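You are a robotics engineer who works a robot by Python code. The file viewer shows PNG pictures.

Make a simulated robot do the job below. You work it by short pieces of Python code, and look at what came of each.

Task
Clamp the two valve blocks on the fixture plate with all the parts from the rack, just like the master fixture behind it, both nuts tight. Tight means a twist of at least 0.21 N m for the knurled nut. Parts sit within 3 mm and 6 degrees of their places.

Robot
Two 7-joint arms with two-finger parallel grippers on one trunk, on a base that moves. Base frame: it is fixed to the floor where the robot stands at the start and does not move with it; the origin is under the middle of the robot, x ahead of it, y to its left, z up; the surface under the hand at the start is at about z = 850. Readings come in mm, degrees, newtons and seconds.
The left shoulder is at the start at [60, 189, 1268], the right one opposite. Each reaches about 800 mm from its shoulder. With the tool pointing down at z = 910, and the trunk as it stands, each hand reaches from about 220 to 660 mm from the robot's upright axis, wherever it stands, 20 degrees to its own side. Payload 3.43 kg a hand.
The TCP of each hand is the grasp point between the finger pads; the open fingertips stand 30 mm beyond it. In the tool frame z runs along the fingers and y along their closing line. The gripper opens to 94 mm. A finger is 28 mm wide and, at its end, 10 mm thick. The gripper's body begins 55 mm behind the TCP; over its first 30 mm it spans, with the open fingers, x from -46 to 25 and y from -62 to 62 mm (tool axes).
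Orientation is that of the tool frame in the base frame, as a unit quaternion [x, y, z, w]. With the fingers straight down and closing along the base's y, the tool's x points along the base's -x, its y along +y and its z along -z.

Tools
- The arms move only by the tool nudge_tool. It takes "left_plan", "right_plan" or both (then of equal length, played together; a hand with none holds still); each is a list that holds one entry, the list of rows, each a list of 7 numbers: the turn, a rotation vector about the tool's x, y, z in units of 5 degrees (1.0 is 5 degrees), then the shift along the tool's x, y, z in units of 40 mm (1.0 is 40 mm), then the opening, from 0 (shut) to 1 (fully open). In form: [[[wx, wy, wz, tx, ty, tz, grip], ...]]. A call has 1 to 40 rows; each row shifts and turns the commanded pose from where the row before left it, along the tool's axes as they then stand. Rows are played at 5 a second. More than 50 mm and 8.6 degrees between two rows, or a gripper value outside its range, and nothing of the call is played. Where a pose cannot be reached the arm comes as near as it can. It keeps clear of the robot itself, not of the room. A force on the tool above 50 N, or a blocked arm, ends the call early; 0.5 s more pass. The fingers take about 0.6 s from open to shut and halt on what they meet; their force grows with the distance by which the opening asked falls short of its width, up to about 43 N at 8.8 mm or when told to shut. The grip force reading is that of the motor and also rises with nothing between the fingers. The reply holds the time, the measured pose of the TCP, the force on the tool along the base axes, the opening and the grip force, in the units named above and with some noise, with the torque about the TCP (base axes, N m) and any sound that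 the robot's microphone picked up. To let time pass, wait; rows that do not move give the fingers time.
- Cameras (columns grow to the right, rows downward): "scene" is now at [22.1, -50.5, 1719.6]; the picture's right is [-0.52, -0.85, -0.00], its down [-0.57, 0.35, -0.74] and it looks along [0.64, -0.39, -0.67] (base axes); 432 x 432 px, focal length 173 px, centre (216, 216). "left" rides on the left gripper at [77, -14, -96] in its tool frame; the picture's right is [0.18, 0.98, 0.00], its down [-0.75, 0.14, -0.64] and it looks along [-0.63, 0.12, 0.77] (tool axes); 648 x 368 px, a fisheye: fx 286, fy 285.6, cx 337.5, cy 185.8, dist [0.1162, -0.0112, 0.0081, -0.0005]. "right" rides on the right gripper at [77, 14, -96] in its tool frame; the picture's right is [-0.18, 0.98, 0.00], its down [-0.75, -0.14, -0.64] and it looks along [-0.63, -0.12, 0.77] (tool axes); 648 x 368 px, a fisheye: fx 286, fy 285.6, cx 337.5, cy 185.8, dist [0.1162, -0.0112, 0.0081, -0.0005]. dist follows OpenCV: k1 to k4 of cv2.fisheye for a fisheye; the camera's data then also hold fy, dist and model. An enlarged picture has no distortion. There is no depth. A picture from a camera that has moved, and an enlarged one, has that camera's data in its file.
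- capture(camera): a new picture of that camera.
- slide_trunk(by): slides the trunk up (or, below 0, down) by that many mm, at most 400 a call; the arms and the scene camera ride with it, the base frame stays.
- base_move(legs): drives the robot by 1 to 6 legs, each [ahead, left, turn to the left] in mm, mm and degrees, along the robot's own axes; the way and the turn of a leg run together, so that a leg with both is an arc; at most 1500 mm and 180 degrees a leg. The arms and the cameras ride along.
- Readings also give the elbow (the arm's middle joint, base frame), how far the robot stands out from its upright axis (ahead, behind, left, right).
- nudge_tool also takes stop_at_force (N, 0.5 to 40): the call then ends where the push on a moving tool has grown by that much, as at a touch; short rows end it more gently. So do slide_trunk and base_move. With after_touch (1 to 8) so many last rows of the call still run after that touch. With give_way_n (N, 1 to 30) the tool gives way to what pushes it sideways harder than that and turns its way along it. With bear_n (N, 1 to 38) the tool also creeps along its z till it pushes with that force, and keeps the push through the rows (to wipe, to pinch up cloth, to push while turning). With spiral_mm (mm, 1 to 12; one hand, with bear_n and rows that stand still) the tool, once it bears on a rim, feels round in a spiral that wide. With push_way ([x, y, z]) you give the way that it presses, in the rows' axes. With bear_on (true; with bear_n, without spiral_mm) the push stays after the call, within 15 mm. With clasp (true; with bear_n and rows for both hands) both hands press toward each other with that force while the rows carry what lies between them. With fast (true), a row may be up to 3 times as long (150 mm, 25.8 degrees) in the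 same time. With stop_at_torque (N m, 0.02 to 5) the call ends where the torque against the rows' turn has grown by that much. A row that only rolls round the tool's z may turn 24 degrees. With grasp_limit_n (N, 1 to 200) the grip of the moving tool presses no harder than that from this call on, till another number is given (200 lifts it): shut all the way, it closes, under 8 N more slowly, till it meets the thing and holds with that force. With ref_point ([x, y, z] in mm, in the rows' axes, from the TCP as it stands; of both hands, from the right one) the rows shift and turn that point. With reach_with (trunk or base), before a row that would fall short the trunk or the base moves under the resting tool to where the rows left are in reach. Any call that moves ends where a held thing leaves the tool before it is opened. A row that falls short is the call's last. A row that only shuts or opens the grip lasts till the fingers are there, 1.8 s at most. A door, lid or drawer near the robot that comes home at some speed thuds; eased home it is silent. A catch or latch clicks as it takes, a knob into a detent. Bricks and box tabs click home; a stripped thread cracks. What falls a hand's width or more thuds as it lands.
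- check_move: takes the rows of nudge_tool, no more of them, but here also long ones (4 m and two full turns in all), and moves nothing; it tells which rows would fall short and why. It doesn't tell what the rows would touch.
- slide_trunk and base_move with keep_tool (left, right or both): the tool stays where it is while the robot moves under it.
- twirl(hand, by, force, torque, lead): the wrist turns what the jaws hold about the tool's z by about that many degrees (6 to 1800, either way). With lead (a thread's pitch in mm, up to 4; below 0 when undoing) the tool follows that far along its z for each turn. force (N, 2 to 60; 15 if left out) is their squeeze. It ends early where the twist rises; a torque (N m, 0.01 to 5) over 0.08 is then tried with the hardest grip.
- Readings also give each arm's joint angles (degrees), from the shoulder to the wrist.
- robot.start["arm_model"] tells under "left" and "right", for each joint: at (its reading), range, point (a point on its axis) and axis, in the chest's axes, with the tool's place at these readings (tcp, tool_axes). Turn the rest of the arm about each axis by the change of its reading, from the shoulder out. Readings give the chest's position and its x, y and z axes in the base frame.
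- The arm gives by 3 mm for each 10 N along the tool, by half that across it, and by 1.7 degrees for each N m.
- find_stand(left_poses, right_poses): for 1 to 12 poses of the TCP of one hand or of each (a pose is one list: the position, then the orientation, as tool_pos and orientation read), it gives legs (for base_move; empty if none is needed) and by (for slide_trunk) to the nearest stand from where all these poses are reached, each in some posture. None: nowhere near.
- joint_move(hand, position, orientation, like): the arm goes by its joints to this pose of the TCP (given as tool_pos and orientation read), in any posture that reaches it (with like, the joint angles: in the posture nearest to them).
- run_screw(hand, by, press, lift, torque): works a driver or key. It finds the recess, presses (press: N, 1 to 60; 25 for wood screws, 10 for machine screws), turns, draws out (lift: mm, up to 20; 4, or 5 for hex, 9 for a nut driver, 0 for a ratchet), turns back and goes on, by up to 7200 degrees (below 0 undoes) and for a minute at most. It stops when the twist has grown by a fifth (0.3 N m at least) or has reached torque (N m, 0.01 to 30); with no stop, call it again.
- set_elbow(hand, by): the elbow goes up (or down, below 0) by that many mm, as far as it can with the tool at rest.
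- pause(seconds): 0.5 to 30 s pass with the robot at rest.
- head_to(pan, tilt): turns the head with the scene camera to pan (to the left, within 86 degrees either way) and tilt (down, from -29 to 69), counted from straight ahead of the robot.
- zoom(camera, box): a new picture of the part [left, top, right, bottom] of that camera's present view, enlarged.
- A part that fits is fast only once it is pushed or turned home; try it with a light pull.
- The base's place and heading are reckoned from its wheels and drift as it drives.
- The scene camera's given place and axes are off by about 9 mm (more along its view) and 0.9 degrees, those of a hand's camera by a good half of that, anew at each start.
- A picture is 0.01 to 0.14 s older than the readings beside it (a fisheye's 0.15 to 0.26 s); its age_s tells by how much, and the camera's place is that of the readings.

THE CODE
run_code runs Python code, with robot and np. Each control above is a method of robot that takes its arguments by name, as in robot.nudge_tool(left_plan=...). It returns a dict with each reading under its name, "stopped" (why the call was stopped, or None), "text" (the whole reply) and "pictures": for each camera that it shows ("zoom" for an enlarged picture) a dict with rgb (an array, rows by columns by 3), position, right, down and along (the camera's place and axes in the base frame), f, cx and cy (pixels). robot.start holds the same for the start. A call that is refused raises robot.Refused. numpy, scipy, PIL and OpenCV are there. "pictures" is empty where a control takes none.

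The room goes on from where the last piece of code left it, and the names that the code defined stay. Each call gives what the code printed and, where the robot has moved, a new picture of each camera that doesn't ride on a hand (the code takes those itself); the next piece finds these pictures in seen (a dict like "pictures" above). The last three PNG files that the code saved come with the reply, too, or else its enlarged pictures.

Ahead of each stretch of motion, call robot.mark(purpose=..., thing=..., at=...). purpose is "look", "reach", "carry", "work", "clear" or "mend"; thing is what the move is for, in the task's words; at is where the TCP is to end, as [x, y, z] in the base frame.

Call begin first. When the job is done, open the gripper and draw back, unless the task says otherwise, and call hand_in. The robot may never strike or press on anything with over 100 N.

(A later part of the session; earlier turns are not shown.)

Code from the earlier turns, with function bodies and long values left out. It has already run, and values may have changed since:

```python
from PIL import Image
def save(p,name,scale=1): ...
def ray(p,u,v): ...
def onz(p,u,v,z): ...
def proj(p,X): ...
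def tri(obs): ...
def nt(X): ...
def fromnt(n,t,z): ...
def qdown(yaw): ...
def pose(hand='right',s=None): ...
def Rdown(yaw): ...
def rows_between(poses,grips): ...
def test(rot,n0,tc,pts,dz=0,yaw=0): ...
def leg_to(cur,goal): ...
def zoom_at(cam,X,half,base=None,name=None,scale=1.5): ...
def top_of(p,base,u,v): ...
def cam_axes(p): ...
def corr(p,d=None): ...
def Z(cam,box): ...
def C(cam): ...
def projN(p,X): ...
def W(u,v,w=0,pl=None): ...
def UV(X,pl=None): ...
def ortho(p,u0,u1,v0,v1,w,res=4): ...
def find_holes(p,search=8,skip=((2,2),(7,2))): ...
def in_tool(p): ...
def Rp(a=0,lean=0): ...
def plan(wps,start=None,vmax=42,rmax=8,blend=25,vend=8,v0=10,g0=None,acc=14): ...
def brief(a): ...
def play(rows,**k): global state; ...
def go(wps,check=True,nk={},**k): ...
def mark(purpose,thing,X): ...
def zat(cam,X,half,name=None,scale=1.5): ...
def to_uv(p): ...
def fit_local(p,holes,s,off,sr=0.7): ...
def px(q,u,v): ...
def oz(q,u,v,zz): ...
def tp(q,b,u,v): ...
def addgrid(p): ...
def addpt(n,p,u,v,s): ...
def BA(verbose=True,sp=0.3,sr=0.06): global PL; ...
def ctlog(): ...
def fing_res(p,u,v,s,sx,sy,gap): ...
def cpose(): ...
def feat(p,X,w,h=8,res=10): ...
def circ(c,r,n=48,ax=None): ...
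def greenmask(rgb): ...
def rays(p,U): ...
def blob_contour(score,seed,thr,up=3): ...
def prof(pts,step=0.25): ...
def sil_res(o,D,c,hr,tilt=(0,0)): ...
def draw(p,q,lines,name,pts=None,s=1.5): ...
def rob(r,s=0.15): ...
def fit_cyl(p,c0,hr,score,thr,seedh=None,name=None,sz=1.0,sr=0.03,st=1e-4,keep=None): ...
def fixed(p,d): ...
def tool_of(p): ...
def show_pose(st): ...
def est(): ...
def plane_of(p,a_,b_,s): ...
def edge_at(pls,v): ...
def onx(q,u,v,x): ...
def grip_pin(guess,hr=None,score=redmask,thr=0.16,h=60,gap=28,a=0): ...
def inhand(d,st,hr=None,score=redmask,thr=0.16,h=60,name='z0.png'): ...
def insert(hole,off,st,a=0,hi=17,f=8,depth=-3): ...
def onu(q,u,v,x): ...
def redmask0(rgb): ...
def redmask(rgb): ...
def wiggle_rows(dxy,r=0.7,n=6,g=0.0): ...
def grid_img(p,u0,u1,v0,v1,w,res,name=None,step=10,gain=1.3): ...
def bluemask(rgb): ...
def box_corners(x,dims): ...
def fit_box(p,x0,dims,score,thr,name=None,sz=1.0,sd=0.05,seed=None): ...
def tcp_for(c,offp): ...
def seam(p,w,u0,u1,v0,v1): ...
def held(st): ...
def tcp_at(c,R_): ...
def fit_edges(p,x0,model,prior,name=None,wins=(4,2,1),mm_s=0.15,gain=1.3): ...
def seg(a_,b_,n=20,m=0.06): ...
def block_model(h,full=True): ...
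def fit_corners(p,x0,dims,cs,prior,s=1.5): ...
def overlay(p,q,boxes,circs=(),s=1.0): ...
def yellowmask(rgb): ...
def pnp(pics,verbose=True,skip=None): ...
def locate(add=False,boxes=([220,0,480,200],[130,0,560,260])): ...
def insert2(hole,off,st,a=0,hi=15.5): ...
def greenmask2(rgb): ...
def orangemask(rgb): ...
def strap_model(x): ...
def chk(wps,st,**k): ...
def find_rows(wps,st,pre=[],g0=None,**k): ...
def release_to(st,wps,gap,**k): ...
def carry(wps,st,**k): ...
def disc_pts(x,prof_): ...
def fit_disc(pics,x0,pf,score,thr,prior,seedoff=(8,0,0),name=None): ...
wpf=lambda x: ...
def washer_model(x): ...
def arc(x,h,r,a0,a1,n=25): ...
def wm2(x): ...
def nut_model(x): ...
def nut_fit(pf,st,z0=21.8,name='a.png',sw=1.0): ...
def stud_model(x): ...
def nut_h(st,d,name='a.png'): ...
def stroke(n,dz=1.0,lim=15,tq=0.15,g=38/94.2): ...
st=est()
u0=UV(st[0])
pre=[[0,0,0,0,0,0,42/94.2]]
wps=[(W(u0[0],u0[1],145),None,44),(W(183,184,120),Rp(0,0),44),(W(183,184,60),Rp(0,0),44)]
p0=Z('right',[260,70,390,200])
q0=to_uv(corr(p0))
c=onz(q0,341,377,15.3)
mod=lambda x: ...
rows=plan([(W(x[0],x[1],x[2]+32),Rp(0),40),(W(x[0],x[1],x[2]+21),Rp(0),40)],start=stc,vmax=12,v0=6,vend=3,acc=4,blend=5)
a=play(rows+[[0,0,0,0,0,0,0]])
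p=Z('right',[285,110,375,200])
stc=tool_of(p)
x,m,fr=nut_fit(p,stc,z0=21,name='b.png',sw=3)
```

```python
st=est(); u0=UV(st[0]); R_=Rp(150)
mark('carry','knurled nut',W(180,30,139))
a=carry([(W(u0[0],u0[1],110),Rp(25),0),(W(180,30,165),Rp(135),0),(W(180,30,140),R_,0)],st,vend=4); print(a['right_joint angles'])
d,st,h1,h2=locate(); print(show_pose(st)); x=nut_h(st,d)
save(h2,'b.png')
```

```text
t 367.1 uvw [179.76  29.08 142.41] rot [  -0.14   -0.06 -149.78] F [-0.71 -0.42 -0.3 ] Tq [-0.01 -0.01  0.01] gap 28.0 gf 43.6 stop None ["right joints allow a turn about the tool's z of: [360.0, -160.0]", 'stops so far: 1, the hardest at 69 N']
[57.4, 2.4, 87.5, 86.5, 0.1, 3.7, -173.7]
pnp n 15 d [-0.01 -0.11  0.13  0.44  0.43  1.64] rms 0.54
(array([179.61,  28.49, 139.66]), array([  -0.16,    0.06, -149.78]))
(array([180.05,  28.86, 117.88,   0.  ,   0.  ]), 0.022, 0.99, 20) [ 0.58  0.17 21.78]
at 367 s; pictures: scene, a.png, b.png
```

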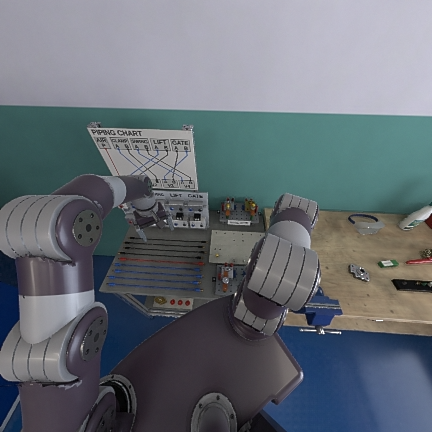

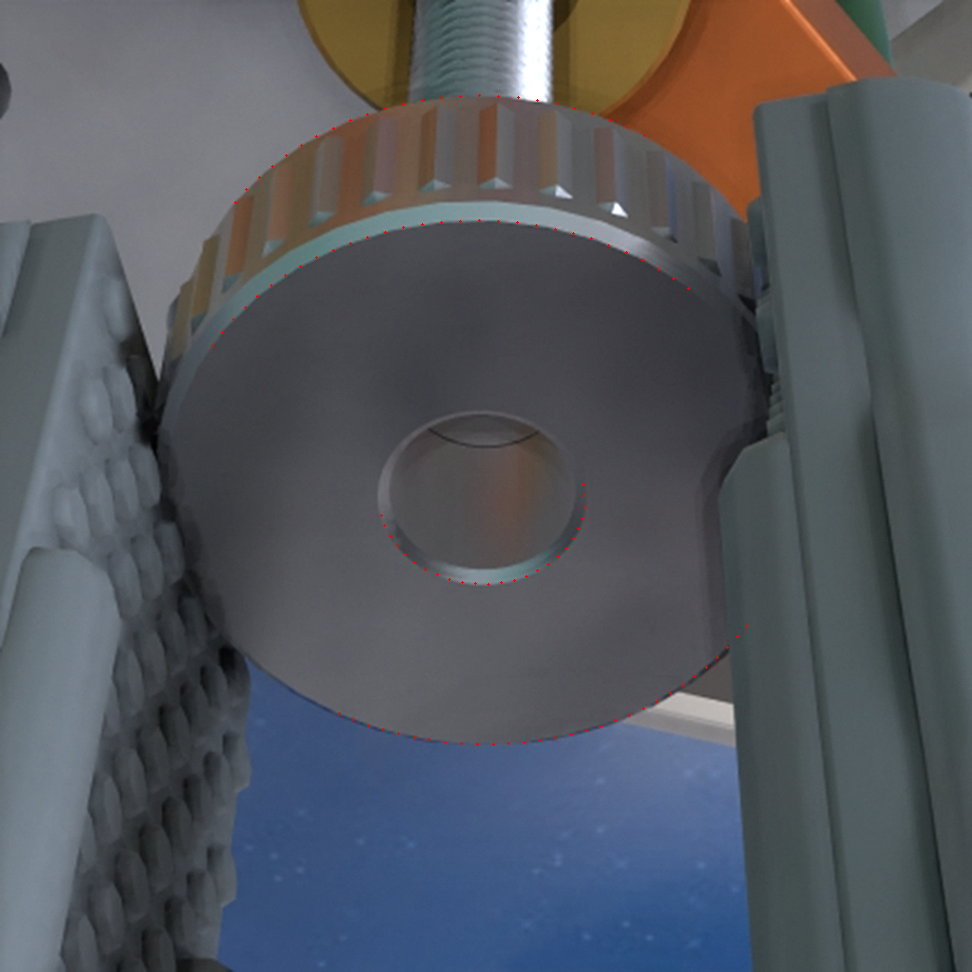

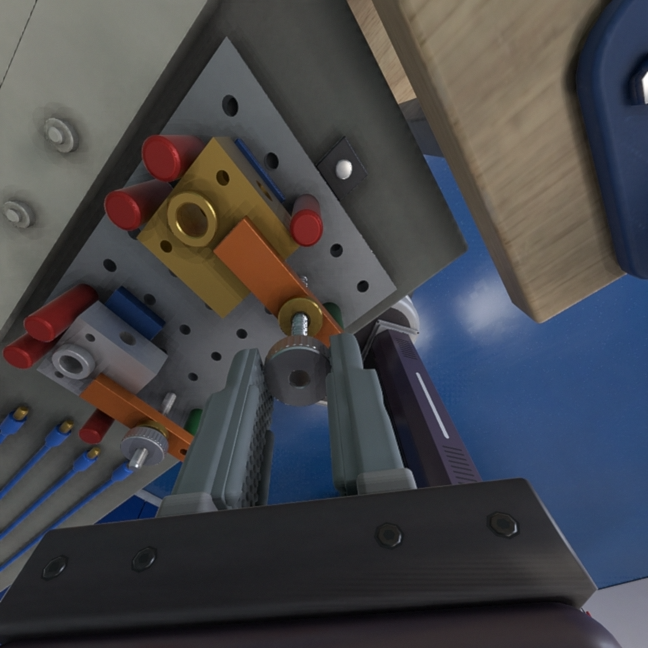

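```python
ot=np.array([0.1,0.15,39.6]); print(held(st))
mark('carry','knurled nut',tcp_at([180,30,68],R_))
ws=[99.5,98,96.5,95,94,93,92,91,89.5,87.5,85,82,79,76,73.5,71.5,70,68.7,67.5,66.5,65.5]
poses=[st]+[(tcp_at([180,30,w],R_),R_) for w in ws]
rows=rows_between(poses,[0]*(len(poses)-1))
a=play(rows,stop_at_force=5)
d,st,h1,h2=locate(); print(held(st),show_pose(st))
p=Z('right',[270,100,400,230]); save(p,'a.png')
```

```text
[179.8   28.41 100.06]
t 371.7 uvw [179.55  30.28 108.71] rot [   0.06   -0.14 -150.23] F [ 3.66 -2.99 -1.3 ] Tq [-0.12 -0.12 -0.05] gap 28.0 gf 42.8 stop stopped in row 21 (right hand): the force on the tool changed by as much as was asked; the commanded pose now lies on the row's line, as far along as the tool got ["right joints allow a turn about the tool's z of: [360.0, -160.0]", 'stops so far: 1, the hardest at 69 N', "stopped in row 21 (right hand): the force on the tool changed by as much as was asked; the commanded pose now lies on the row's line, as far along as the tool got"]
pnp n 13 d [-0.07  0.03 -0.05  0.04  0.24  0.28] rms 0.43
[180.15  29.81  68.03] (array([179.99,  29.77, 107.63]), array([   0.04,   -0.05, -150.28]))
at 372 s; pictures: scene, a.png
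```

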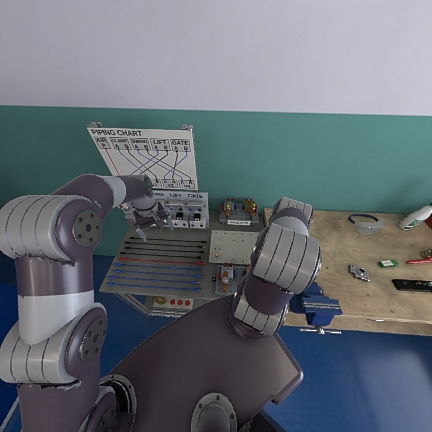

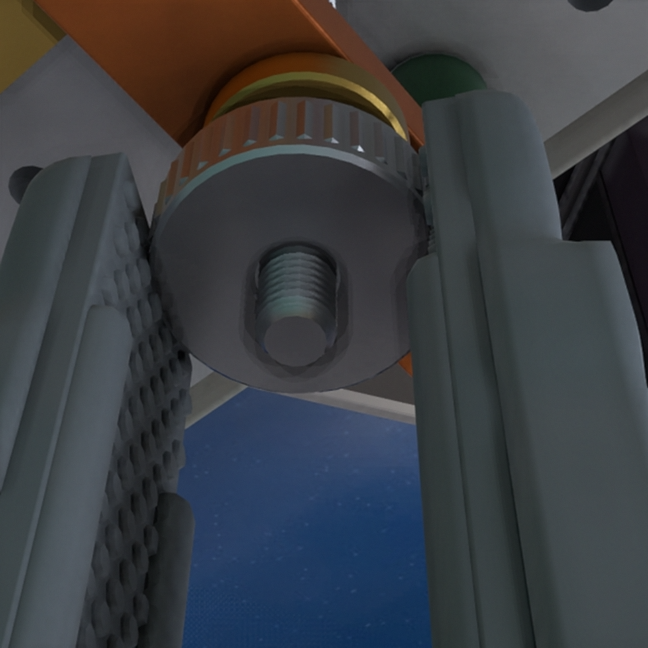

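```python
dv=st[1].inv().apply(W(0.5,-0.45,-0.8)-W(0,0,0)); pre=[[0,0,0,dv[0]/40,dv[1]/40,dv[2]/40,0]]
for n in [21,20,14,13]:
    rows=pre+[[0,0,24/5,0,0,0,0]]*n
    t=robot.check_move(right_plan=[rows])['text']; print(n,t[:200])
    if 'every row' in t: break
mark('work','knurled nut',W(180,30,106))
a=play(rows,stop_at_torque=0.15,grasp_limit_n=15); print(a['right_joint angles'])
d,st,h1,h2=locate(); print(show_pose(st)); x=nut_h(st,d)
```

```text
21 every row is in reach
t 377.0 uvw [180.47  30.91 106.71] rot [-0.03  0.36 -5.9 ] F [-2.2  -2.18 -3.4 ] Tq [-0.01 -0.08  0.02] gap 28.6 gf 14.5 stop None ["right joints allow a turn about the tool's z of: [0.0, -360.0]", 'stops so far: 1, the hardest at 69 N']
[57.3, 12.1, 86.6, 81.4, 156.9, 0.0, 173.7]
pnp n 14 d [-0.12  3.2  -4.3  -6.31 -1.66  1.22] rms 6.23
(array([179.38,  30.28, 105.88]), array([  0.23,   0.11, -11.13]))
(array([179.43,  29.58,  84.31,  -0.01,   0.  ]), 0.015, 1.0, 23) [ 0.64  0.17 21.57]
at 377 s; pictures: scene, a.png
```

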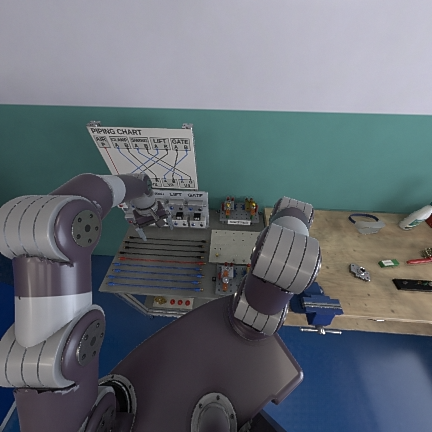

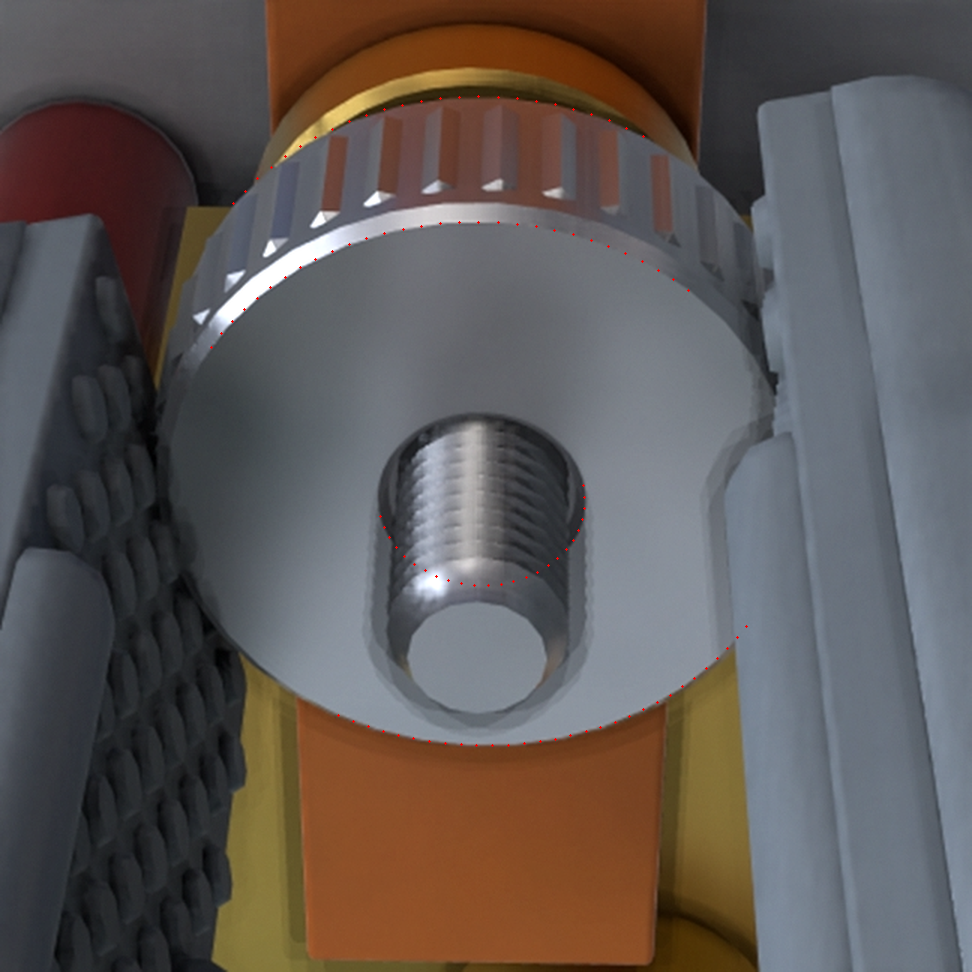

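```python
mark('work','knurled nut',W(180,30,102))
a=stroke(21,dz=2.5)
ok=a['stopped'] is None and 'out of reach' not in a['text']
print(ok)
if ok: a=stroke(21,dz=1.75)
p=Z('right',[270,100,400,230]); save(p,'a.png')
```

```text
t 383.8 uvw [179.62  29.5  104.71] rot [   0.26   -0.23 -150.46] F [-0.99 -0.28  0.  ] Tq [0.03 0.04 0.  ] gap 28.9 gf 12.6 stop None ["right joints allow a turn about the tool's z of: [360.0, -160.0]", 'stops so far: 1, the hardest at 69 N']
[57.4, 12.9, 87.9, 79.4, -17.5, -0.4, -156.6]
every row is in reach
t 388.9 uvw [179.33  28.79 104.41] rot [-0.17 -0.19 -5.65] F [-2.12 -0.41 -0.3 ] Tq [-0.07  0.04  0.01] gap 28.9 gf 12.6 stop None ["right joints allow a turn about the tool's z of: [0.0, -360.0]", 'stops so far: 1, the hardest at 69 N']
[57.5, 12.1, 89.6, 78.3, 156.7, 0.3, 173.8]
True
t 395.7 uvw [181.18  31.61 102.41] rot [  -0.35    0.02 -150.46] F [-1.47  2.06 -0.3 ] Tq [0.06 0.07 0.02] gap 29.2 gf 12.4 stop None ["right joints allow a turn about the tool's z of: [360.0, -160.0]", 'stops so far: 1, the hardest at 69 N']
[57.5, 13.5, 87.4, 79.3, -58.1, -0.1, -116.1]
every row is in reach
t 400.9 uvw [179.55  30.28 103.21] rot [ -0.     0.   -61.46] F [ 0.06 -2.05  0.8 ] Tq [ 0.04 -0.07 -0.09] gap 28.7 gf 12.0 stop stopped in row 20 (right hand): the torque grew by the amount asked; the commanded pose is now the measured one ["right joints allow a turn about the tool's z of: [60.0, -360.0]", 'stops so far: 1, the hardest at 69 N', 'stopped in row 20 (right hand): the torque grew by the amount asked; the commanded pose is now the measured one']
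[57.2, 11.7, 88.2, 80.0, 104.1, 0.0, 170.9]
at 401 s; pictures: scene, a.png
```

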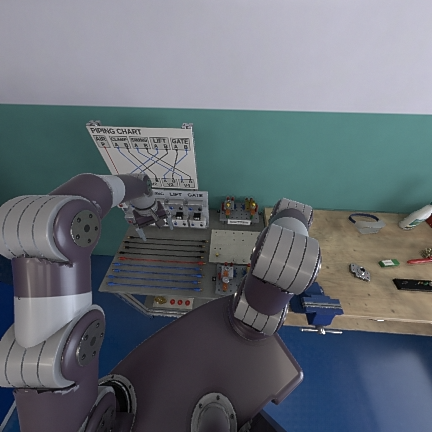

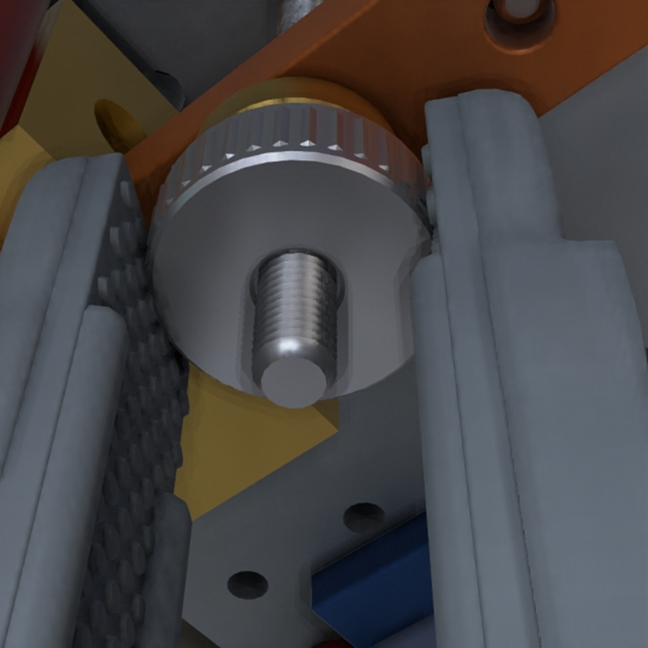

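```python
g=38/94.2
rows=[[0,0,0,0,0,0,g]]+[[0,0,-24/5,0,0,0,g]]*5+[[0,0,0,0,0,0,0]]
print(robot.check_move(right_plan=[rows])['text'][:300])
a=play(rows,grasp_limit_n=200); print(a['right_joint angles'],a['right_wrist_torque'])
p1=Z('right',[285,110,375,200])
rows=[[0,0,5/5,0,0,0,0]]*28
t=robot.check_move(right_plan=[rows])['text']; print(t[:300]); assert 'every row' in t
a=play(rows,stop_at_torque=0.35); print(a['right_joint angles'],a['right_wrist_torque'])
p2=Z('right',[285,110,375,200])
Image.fromarray(np.hstack([p1['rgb'],p2['rgb']])).save('a.png')
```

```text
every row is in reach
t 403.2 uvw [181.6   30.06 102.91] rot [ -0.16  -0.07 177.89] F [1.42 1.12 0.8 ] Tq [0.01 0.01 0.05] gap 28.1 gf 42.5 stop None ["right joints allow a turn about the tool's z of: [180.0, -360.0]", 'stops so far: 1, the hardest at 69 N']
[57.3, 11.3, 88.4, 80.1, 46.8, 0.0, 107.5] [0.02, 0.0, 0.05]
every row is in reach
t 409.6 uvw [180.47  30.91 103.11] rot [ -0.23  -0.1  -79.28] F [ 2.2   0.63 -0.4 ] Tq [ 0.04  0.05 -0.15] gap 28.1 gf 42.8 stop stopped in row 22 (right hand): the torque grew by the amount asked; the commanded pose is now the measured one ["right joints allow a turn about the tool's z of: [80.0, -360.0]", 'stops so far: 1, the hardest at 69 N', 'stopped in row 22 (right hand): the torque grew by the amount asked; the commanded pose is now the measured one']
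[57.6, 11.8, 87.8, 80.3, 100.6, 0.2, 156.2] [0.06, 0.01, -0.15]
at 410 s; pictures: scene, a.png
```

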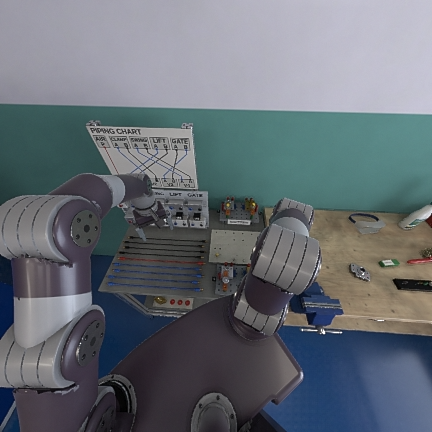

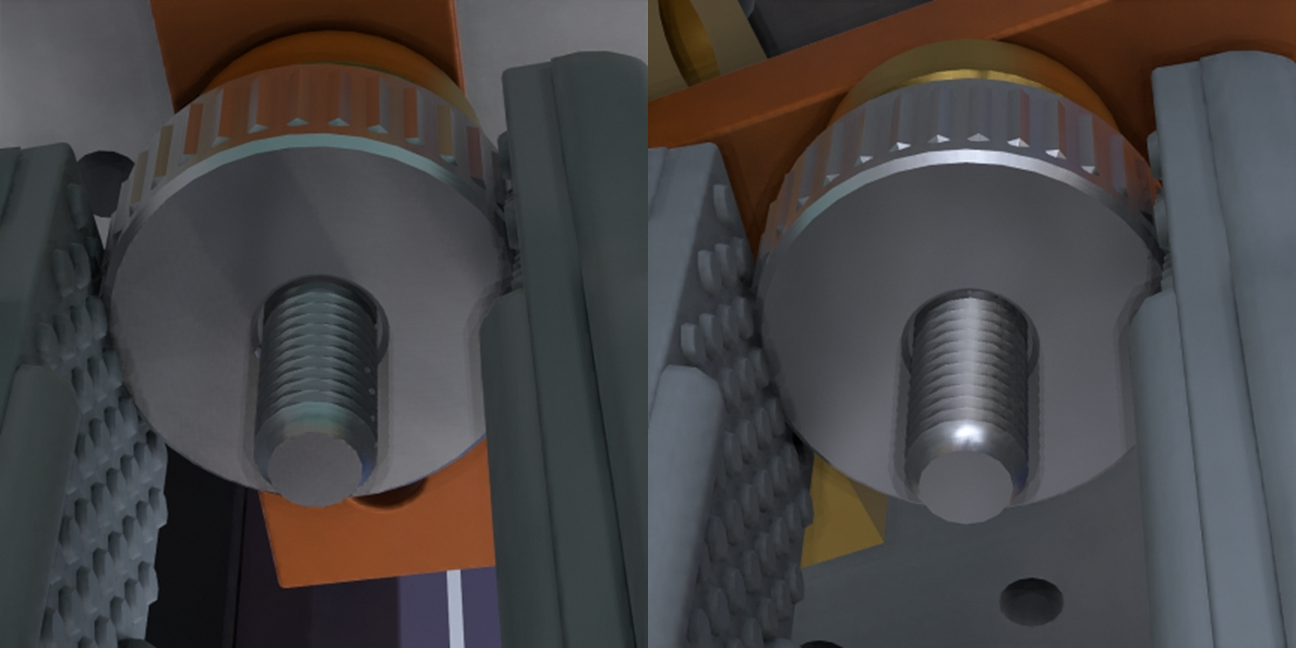

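```python
a=play([[0,0,1/5,0,0,0,0]]*3+[[0,0,0,0,0,0,0]]*3); print(a['right_wrist_torque'])
zat('scene',W(120,400,70),18,'a.png')
p=Z('left',[0,0,60,130]); save(p,'b.png')
```

```text
t 410.9 uvw [180.4   30.98 103.11] rot [ -0.23  -0.1  -77.85] F [ 2.54 -1.14 -0.5 ] Tq [ 0.04 -0.06  0.49] gap 28.1 gf 43.6 stop None ["right joints allow a turn about the tool's z of: [70.0, -360.0]", 'stops so far: 1, the hardest at 69 N']
[-0.01, -0.07, 0.49]
at 411 s; pictures: scene, a.png, b.png
```

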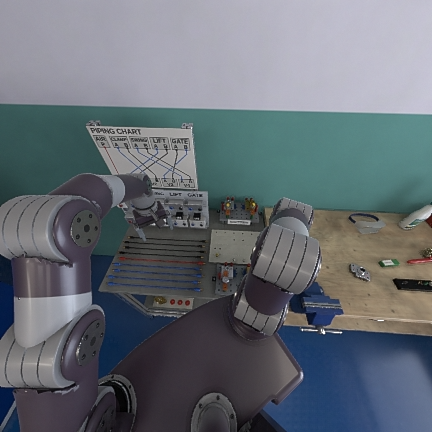

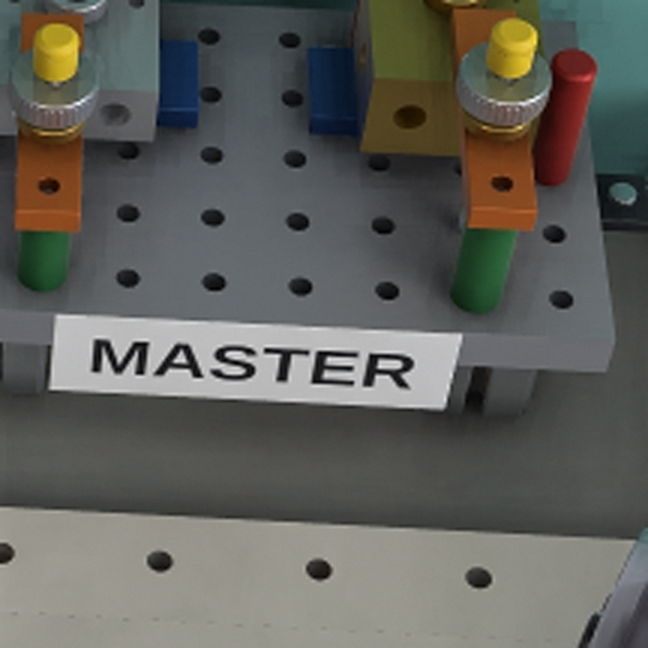

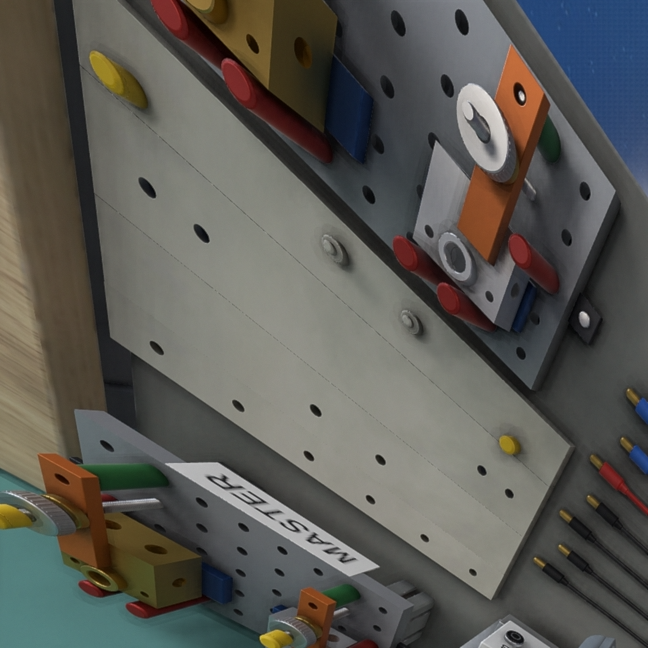

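```python
st=est(); u0=UV(st[0])
mark('clear','knurled nut',W(u0[0],u0[1],145))
pre=[[0,0,0,0,0,0,40/94.2]]
wps=[(W(u0[0],u0[1],155),Rp(90),40),(W(240,170,130),Rp(195),30),(W(245,183,100),Rp(210),30),(W(245,183,64),Rp(210),30)]
# sign check: turning back = growing a
print([(st[1].inv()*w[1]).as_rotvec(degrees=True).round(0) for w in wps])
rows=find_rows(wps,st,pre,40/94.2,vend=5); print(len(rows))
```

```text
[array([  0.,   0., -12.]), array([  -0.,    0., -117.]), array([  -0.,    0., -132.]), array([  -0.,    0., -132.])]
21
at 411 s; pictures: scene
```

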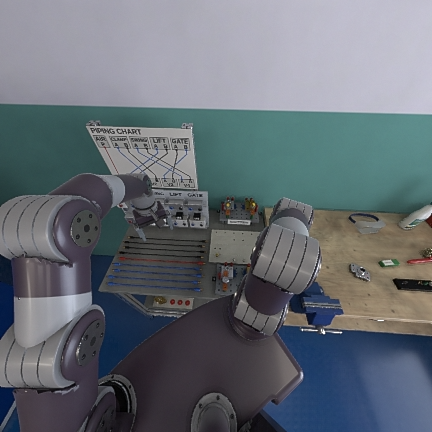

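```python
mark('reach','yellow cap',W(245,183,64))
a=play(rows); print(a['right_joint angles'])
print(show_pose(est()))
p=Z('right',[260,70,390,200]); save(p,'a.png')
d,st,h1,h2=locate(); print(show_pose(st)); save(h2,'b.png')
```

```text
t 416.1 uvw [247.04 181.27  65.31] rot [ -0.32   0.37 151.22] F [ 0.07 -0.5   1.1 ] Tq [-0.02  0.05  0.  ] gap 30.3 gf 0.0 stop None ["right joints allow a turn about the tool's z of: [50.0, -300.0]", 'stops so far: 1, the hardest at 69 N']
[57.6, 81.1, -10.9, 103.4, 2.9, 6.2, 124.5]
(array([246.73, 181.15,  65.36]), array([ -0.35,   0.28, 151.2 ]))
pnp n 3 d [-0.02  0.02 -0.05  0.16  0.12 -0.36] rms 0.17
(array([246.58, 181.18,  65.79]), array([ -0.35,   0.21, 151.13]))
at 416 s; pictures: scene, a.png, b.png
```

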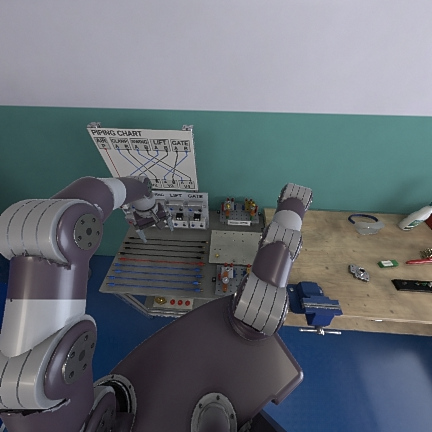

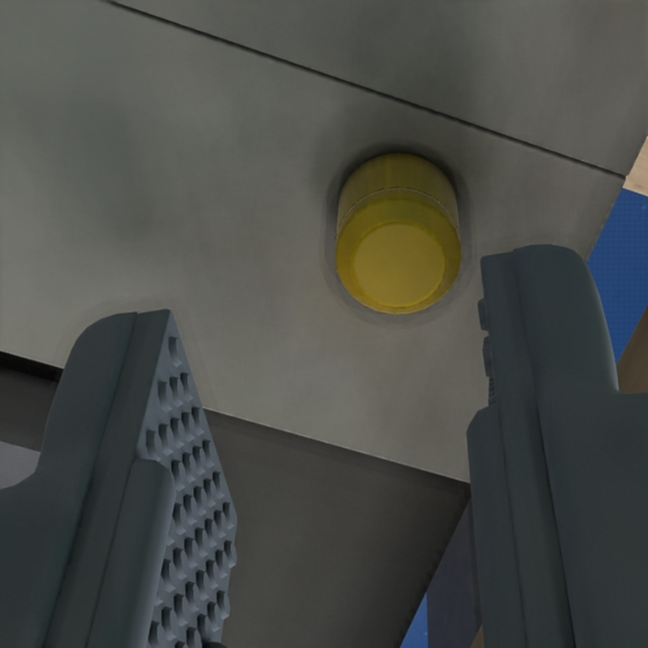

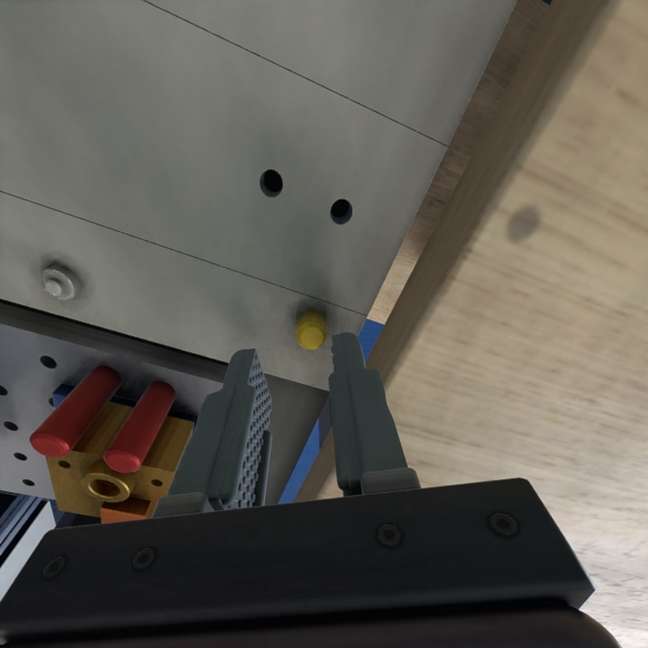

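```python
p=Z('right',[312,92,368,148]); stc=tool_of(p); q=to_uv(corr(p)); print(show_pose(stc))
def camang(q,c): dv=q['position'][:2]-np.array(c[:2]); return np.degrees(np.arctan2(dv[1],dv[0]))
p0=Z('right',[260,70,390,200]); q0=to_uv(corr(p0))
for w in [13,15,17,19]:
    c=onz(q0,399,264,w); b=onz(q0,396,153,-0.7); print(c,np.linalg.norm(onz(q0,355,264,w)-c).round(2),np.linalg.norm(onz(q0,337,256,w-2)-np.r_[c[:2],w-2]).round(2),np.linalg.norm(b[:2]-c[:2]).round(2))
save(p,'a.png',1.5)
```

```text
(array([246.42, 181.02,  65.41]), array([ -0.38,   0.19, 151.18]))
[250.03 186.9   13.  ] 5.17 7.35 7.85
[249.69 187.85  15.  ] 5.1 7.25 6.85
[249.35 188.79  17.  ] 5.03 7.15 5.84
[249.01 189.74  19.  ] 4.96 7.05 4.84
at 416 s; pictures: a.png
```

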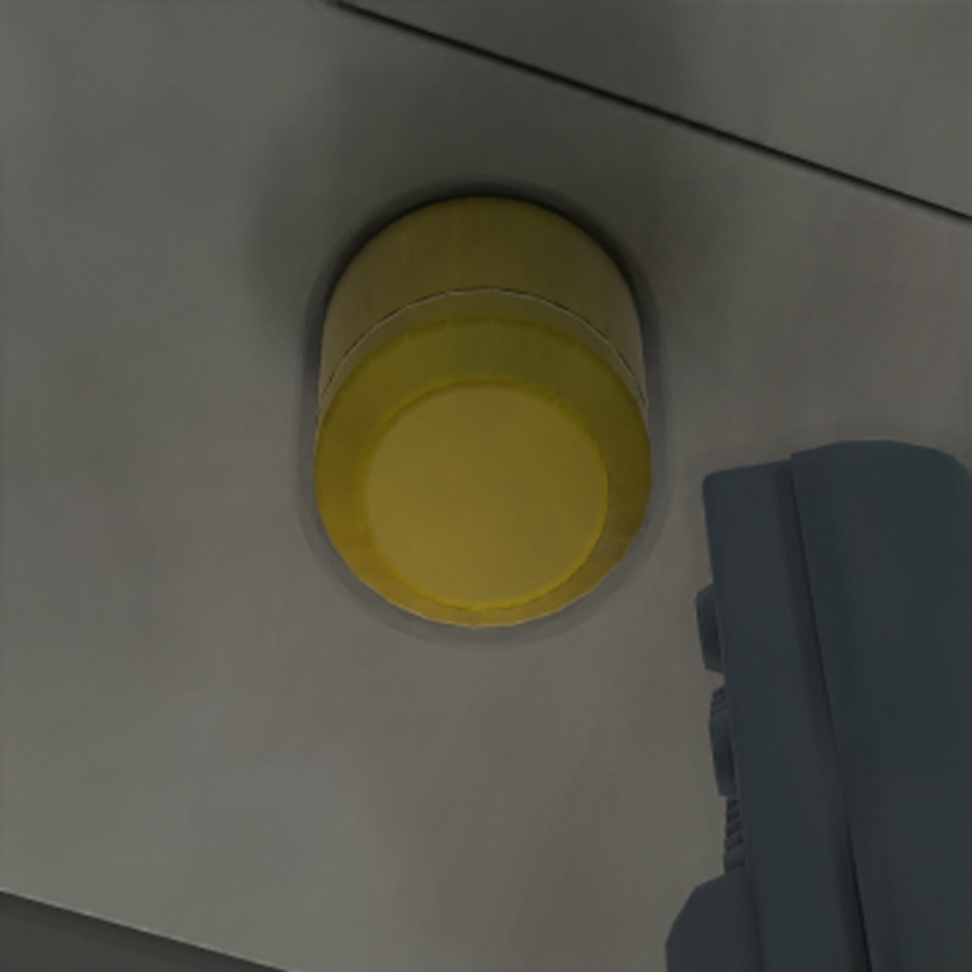

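```python
def cap_model(q):
    def mod(x):  # u,v,wtop,tu,tv,R,H,rt,ch
        ang=camang(q,x)
        return [arc(x,0,x[7],0,345,36),arc(x,-x[8],x[5],ang+80,ang+280,36),arc(x,-x[6],x[5],ang-65,ang+65,30),arc(x,-x[8],x[5],ang-60,ang+60,20)]
    return mod
res=[]
x0=np.array([249.8,187.5,14.2,0,0,7.27,14.9,5.2,2])
for it in range(3):
    x,m,fr=fit_edges(p,x0,cap_model(q),[2,2,.02,.003,.003,.5,1,.5,1],name='a.png',wins=(0.5,0.3),mm_s=0.08); print(x,m,fr,x[2]-x[6])
    x0=x.copy(); x0[2]+=-0.7-(x[2]-x[6]); x0[:2]=onz(q,*projN(q,x[:3])[0],x0[2])[:2]
CAP=x.copy()
```

```text
[249.88 187.12  14.2   -0.     0.     7.45  15.19   5.38   2.63] 0.024 1.0 -0.9910328531384724
[249.82 187.25  14.49  -0.     0.     7.43  15.18   5.35   2.63] 0.021 1.0 -0.6911270810134251
[249.82 187.25  14.48  -0.     0.     7.43  15.2    5.35   2.64] 0.018 1.0 -0.7152906145225142
at 416 s; pictures: a.png
```

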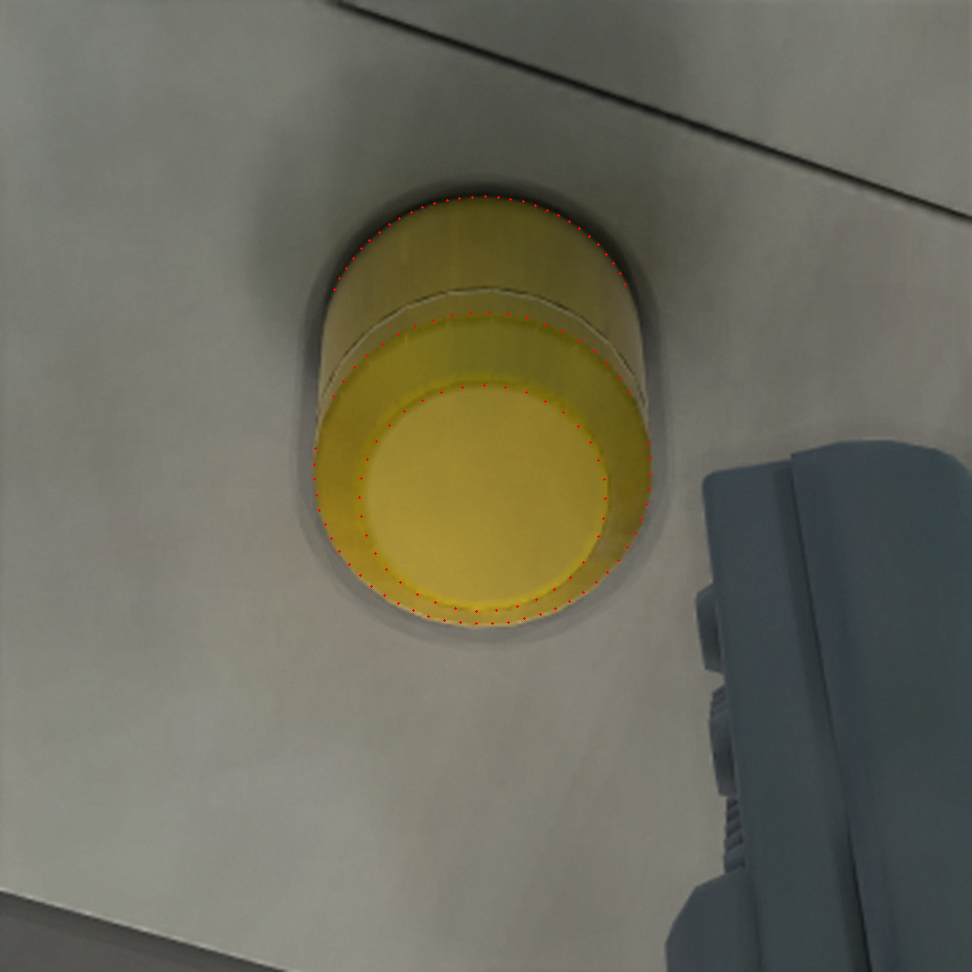

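```python
q2=to_uv(corr(h2)); be=[onz(q2,a_,b_,31) for a_,b_ in [(608,0),(480,215),(380,385)]]; print(be)
assert min(b[0] for b in be)>284
mark('reach','yellow cap',W(249.8,187.25,34))
R_=Rp(210)
rows=plan([(W(249.8,187.25,50),R_,25),(W(249.8,187.25,34),R_,25)],start=stc,vmax=12,v0=6,vend=3,acc=4,blend=5)
a=play(rows+[[0,0,0,0,0,0,0]])
def cap_fit(pf,st,z0s=(17,18,19,20,21,22),name='a.png'):
    q=to_uv(corr(pf)); best=None
    def mod(x):
        ang=camang(q,x)
        return [arc(x,0,5.35,0,345,36),arc(x,-2.64,7.43,ang+125,ang+240,24),arc(x,-15.2,7.43,ang-50,ang+50,24),arc(x,-2.64,7.43,ang-55,ang+55,20)]
    for z0 in z0s:
        for x0 in (-1,0,1):
            r=fit_edges(pf,np.r_[UV(st[0]+st[1].apply([x0,0,z0])),0,0],mod,[3,3,3,.03,.03],wins=(0.8,0.5,0.3),mm_s=0.08)
            if best is None or r[1]/r[2]<best[1]/best[2]: best=r
    r=fit_edges(pf,best[0],mod,[3,3,3,.03,.03],wins=(0.3,),mm_s=0.08,name=name)
    print(r,st[1].inv().apply(W(*r[0][:3])-st[0])); return r[0]
p=Z('right',[300,130,360,190]); stc=tool_of(p); print(show_pose(stc)); x=cap_fit(p,stc)
```

```text
[array([286.56, 304.17,  31.  ]), array([285.78, 255.44,  31.  ]), array([285.14, 182.6 ,  31.  ])]
t 418.0 uvw [251.52 185.99  34.81] rot [  0.47  -0.31 149.82] F [0.   0.28 0.6 ] Tq [-0.02  0.04 -0.03] gap 13.4 gf 43.0 stop None ["right joints allow a turn about the tool's z of: [50.0, -300.0]", 'stops so far: 1, the hardest at 69 N']
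(array([251.85, 186.28,  33.45]), array([  0.3 ,  -0.46, 149.73]))
(array([251.99, 185.79,  12.8 ,  -0.01,  -0.01]), 0.057, 1.0) [-0.38 -0.22 20.65]
at 418 s; pictures: scene, a.png
```

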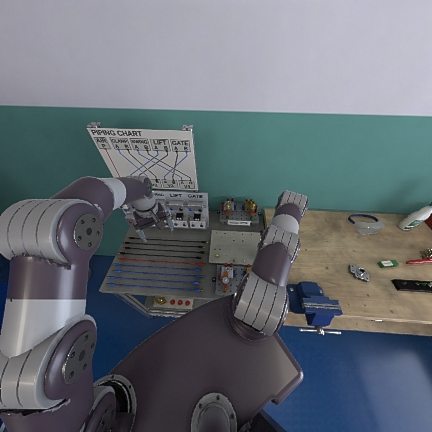

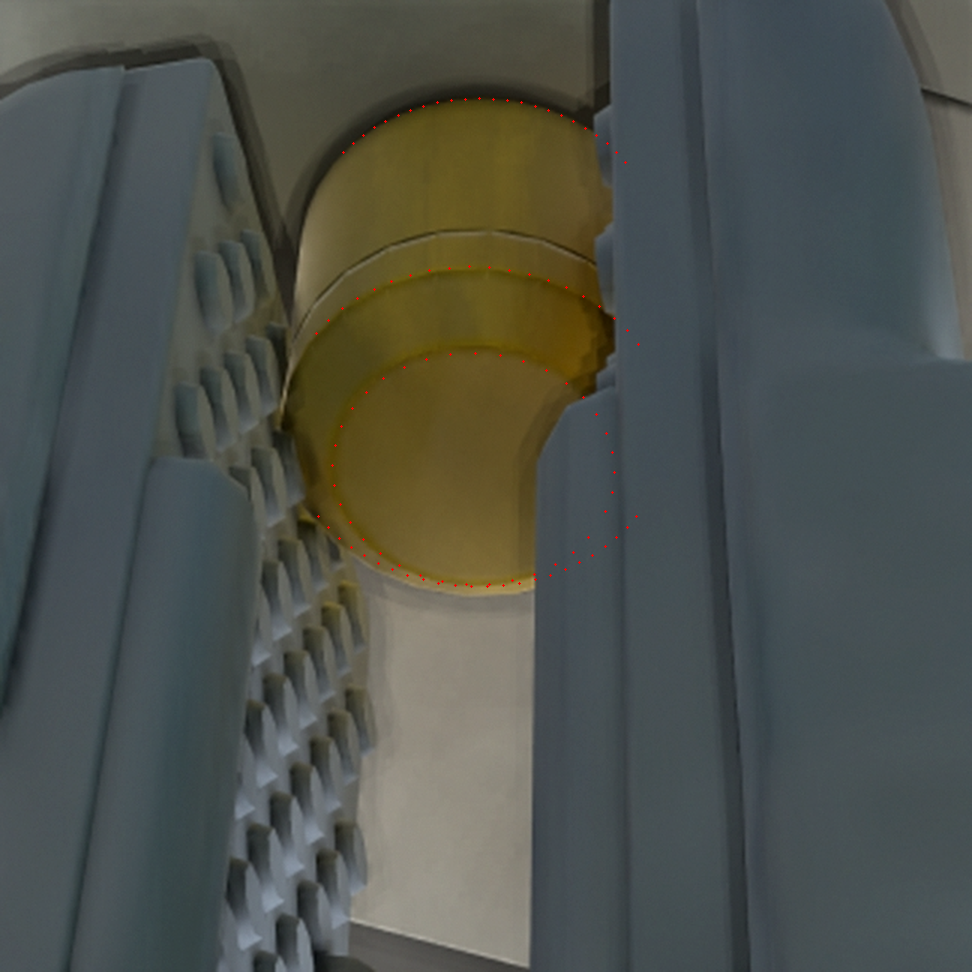

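```python
st=est(); u0=UV(st[0]); R_=Rp(240)
mark('carry','yellow cap',W(180,30,135))
a=carry([(W(u0[0]-2,u0[1],120),Rp(215),0),(W(180,30,162),R_,0),(W(180,30,136),R_,0)],st,vend=4); print(a['right_joint angles'])
d,st,h1,h2=locate(); print(show_pose(st))
p=Z('right',[300,130,360,190]); x=cap_fit(fixed(p,d),st)
save(Z('right',[270,90,400,220]),'b.png')
```

```text
t 421.3 uvw [179.    32.54 135.11] rot [  0.05  -0.13 120.17] F [-0.64 -0.35 -0.1 ] Tq [-0.01  0.01 -0.01] gap 13.4 gf 42.7 stop None ["right joints allow a turn about the tool's z of: [240.0, -360.0]", 'stops so far: 1, the hardest at 69 N']
[56.9, 8.5, 80.3, 91.1, -2.9, -0.1, 100.1]
pnp n 17 d [-0.03  0.07  0.04 -1.03 -0.04  0.9 ] rms 0.57
(array([178.81,  30.46, 133.89]), array([ -0.14,  -0.13, 120.25]))
(array([175.76,  33.37, 118.81,  -0.09,   0.09]), 0.038, 1.0) [ 4.08  0.94 15.08]
at 421 s; pictures: scene, a.png, b.png
```

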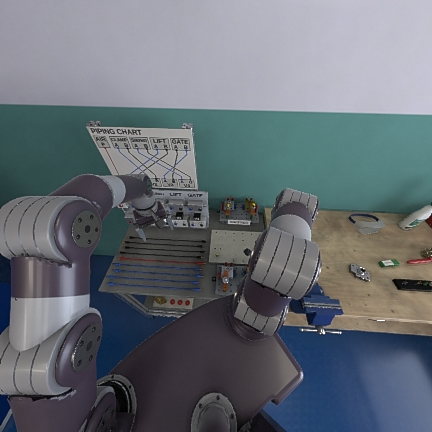

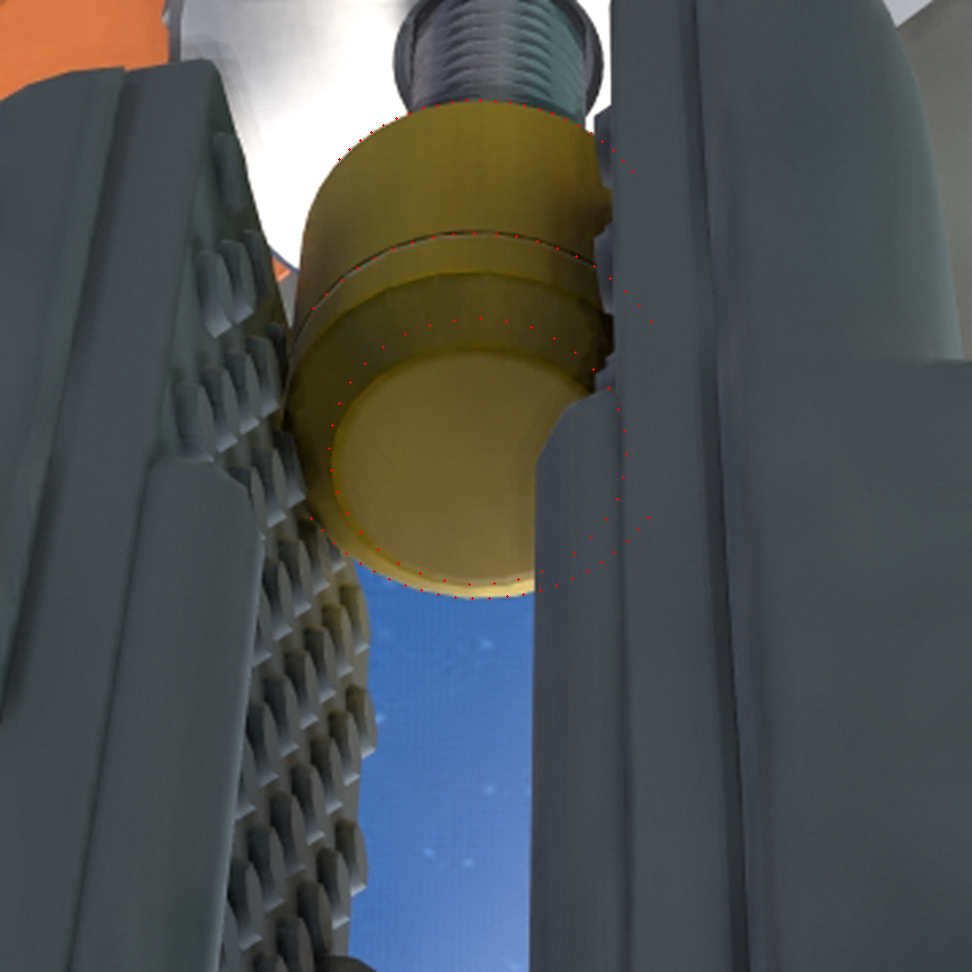

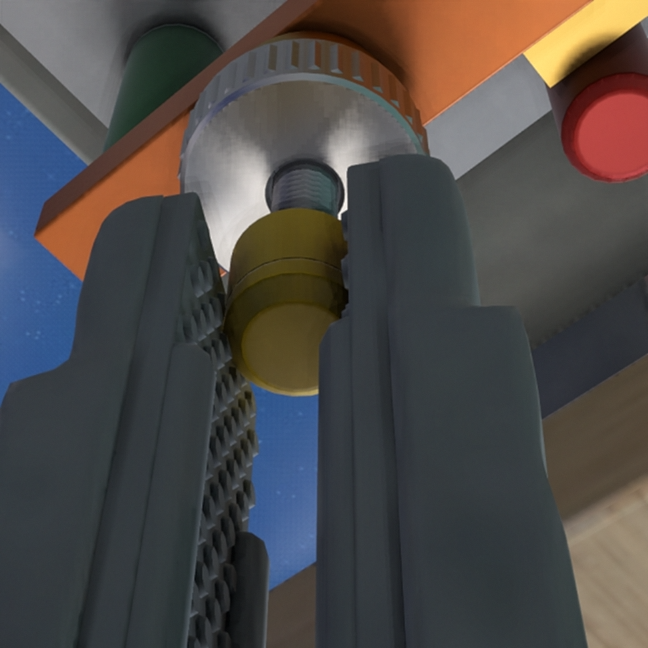

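```python
ot=np.array([0.0,0.0,34.8]); print(held(st))
mark('carry','yellow cap',tcp_at([180,30,84],R_))
ws=[98.5,97.5,96.3,95.2,94.2,93.2,92.2,91,89.5,88,86.5,85.3,84.3,83.3,82.5]
poses=[st]+[(tcp_at([180,30,w],R_),R_) for w in ws]
rows=rows_between(poses,[0]*(len(poses)-1))
a=play(rows,stop_at_force=6)
d,st,h1,h2=locate(); print(held(st),show_pose(st))
p=Z('right',[290,110,380,200]); save(p,'a.png')
```

```text
[178.83  30.55  99.09]
t 423.7 uvw [180.47  30.77 128.81] rot [  0.13   0.05 119.75] F [ 0.7  -1.28 -1.6 ] Tq [-0.08 -0.03  0.  ] gap 13.4 gf 43.2 stop stopped in row 10 (right hand): the force on the tool changed by as much as was asked; the commanded pose now lies on the row's line, as far along as the tool got ["right joints allow a turn about the tool's z of: [240.0, -360.0]", 'stops so far: 1, the hardest at 69 N', "stopped in row 10 (right hand): the force on the tool changed by as much as was asked; the commanded pose now lies on the row's line, as far along as the tool got"]
pnp n 17 d [ 0.03  0.12  0.02 -0.81 -1.05  1.18] rms 0.62
[180.12  30.36  92.63] (array([180.1 ,  30.35, 127.43]), array([ -0.  ,  -0.03, 119.77]))
at 424 s; pictures: scene, a.png
```

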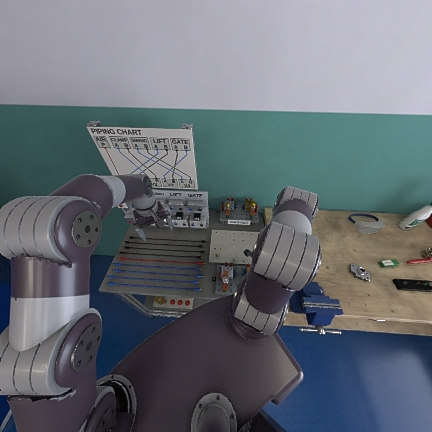

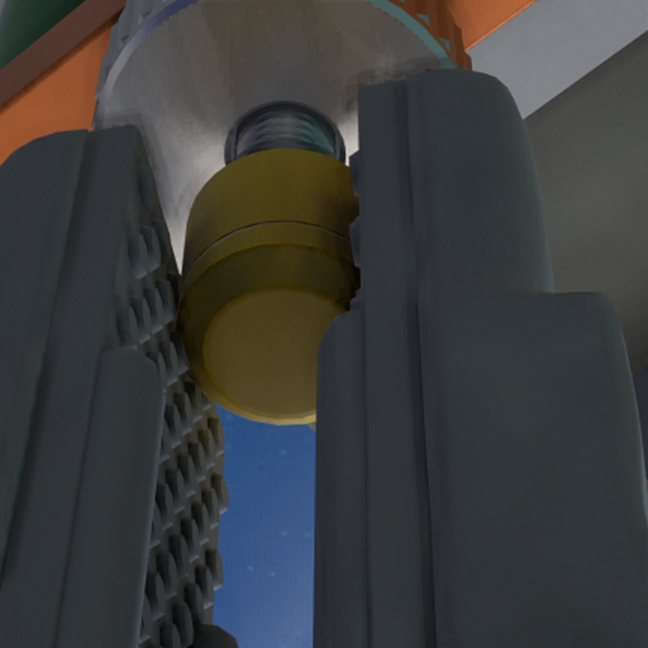

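```python
c=held(st); dv=st[1].inv().apply(W(180,29.9,c[2])-W(*c))[:2]; print(dv)
mark('work','yellow cap',tcp_at([180,30,84],R_))
rows=[[0,0,0,dv[0]/40,dv[1]/40,0,0]]+[[0,0,0,0,0,0,0]]*7
a=play(rows,bear_n=12)
d,st,h1,h2=locate(); print(held(st),show_pose(st))
p=Z('right',[290,110,380,200]); save(p,'a.png')
```

```text
[-0.13 -0.46]
t 425.5 uvw [179.41  30.99 120.51] rot [  0.05  -0.13 119.75] F [ 2.89 -2.77 12.7 ] Tq [-0.11 -0.05  0.  ] gap 13.4 gf 43.0 stop None ["right joints allow a turn about the tool's z of: [240.0, -360.0]", 'heard: snap', 'stops so far: 1, the hardest at 69 N']
pnp n 17 d [ 0.04  0.12  0.04 -0.08  0.27  0.99] rms 0.58
[180.26  30.43  84.5 ] (array([180.23,  30.38, 119.3 ]), array([ -0.06,  -0.1 , 119.77]))
at 426 s; pictures: scene, a.png
```

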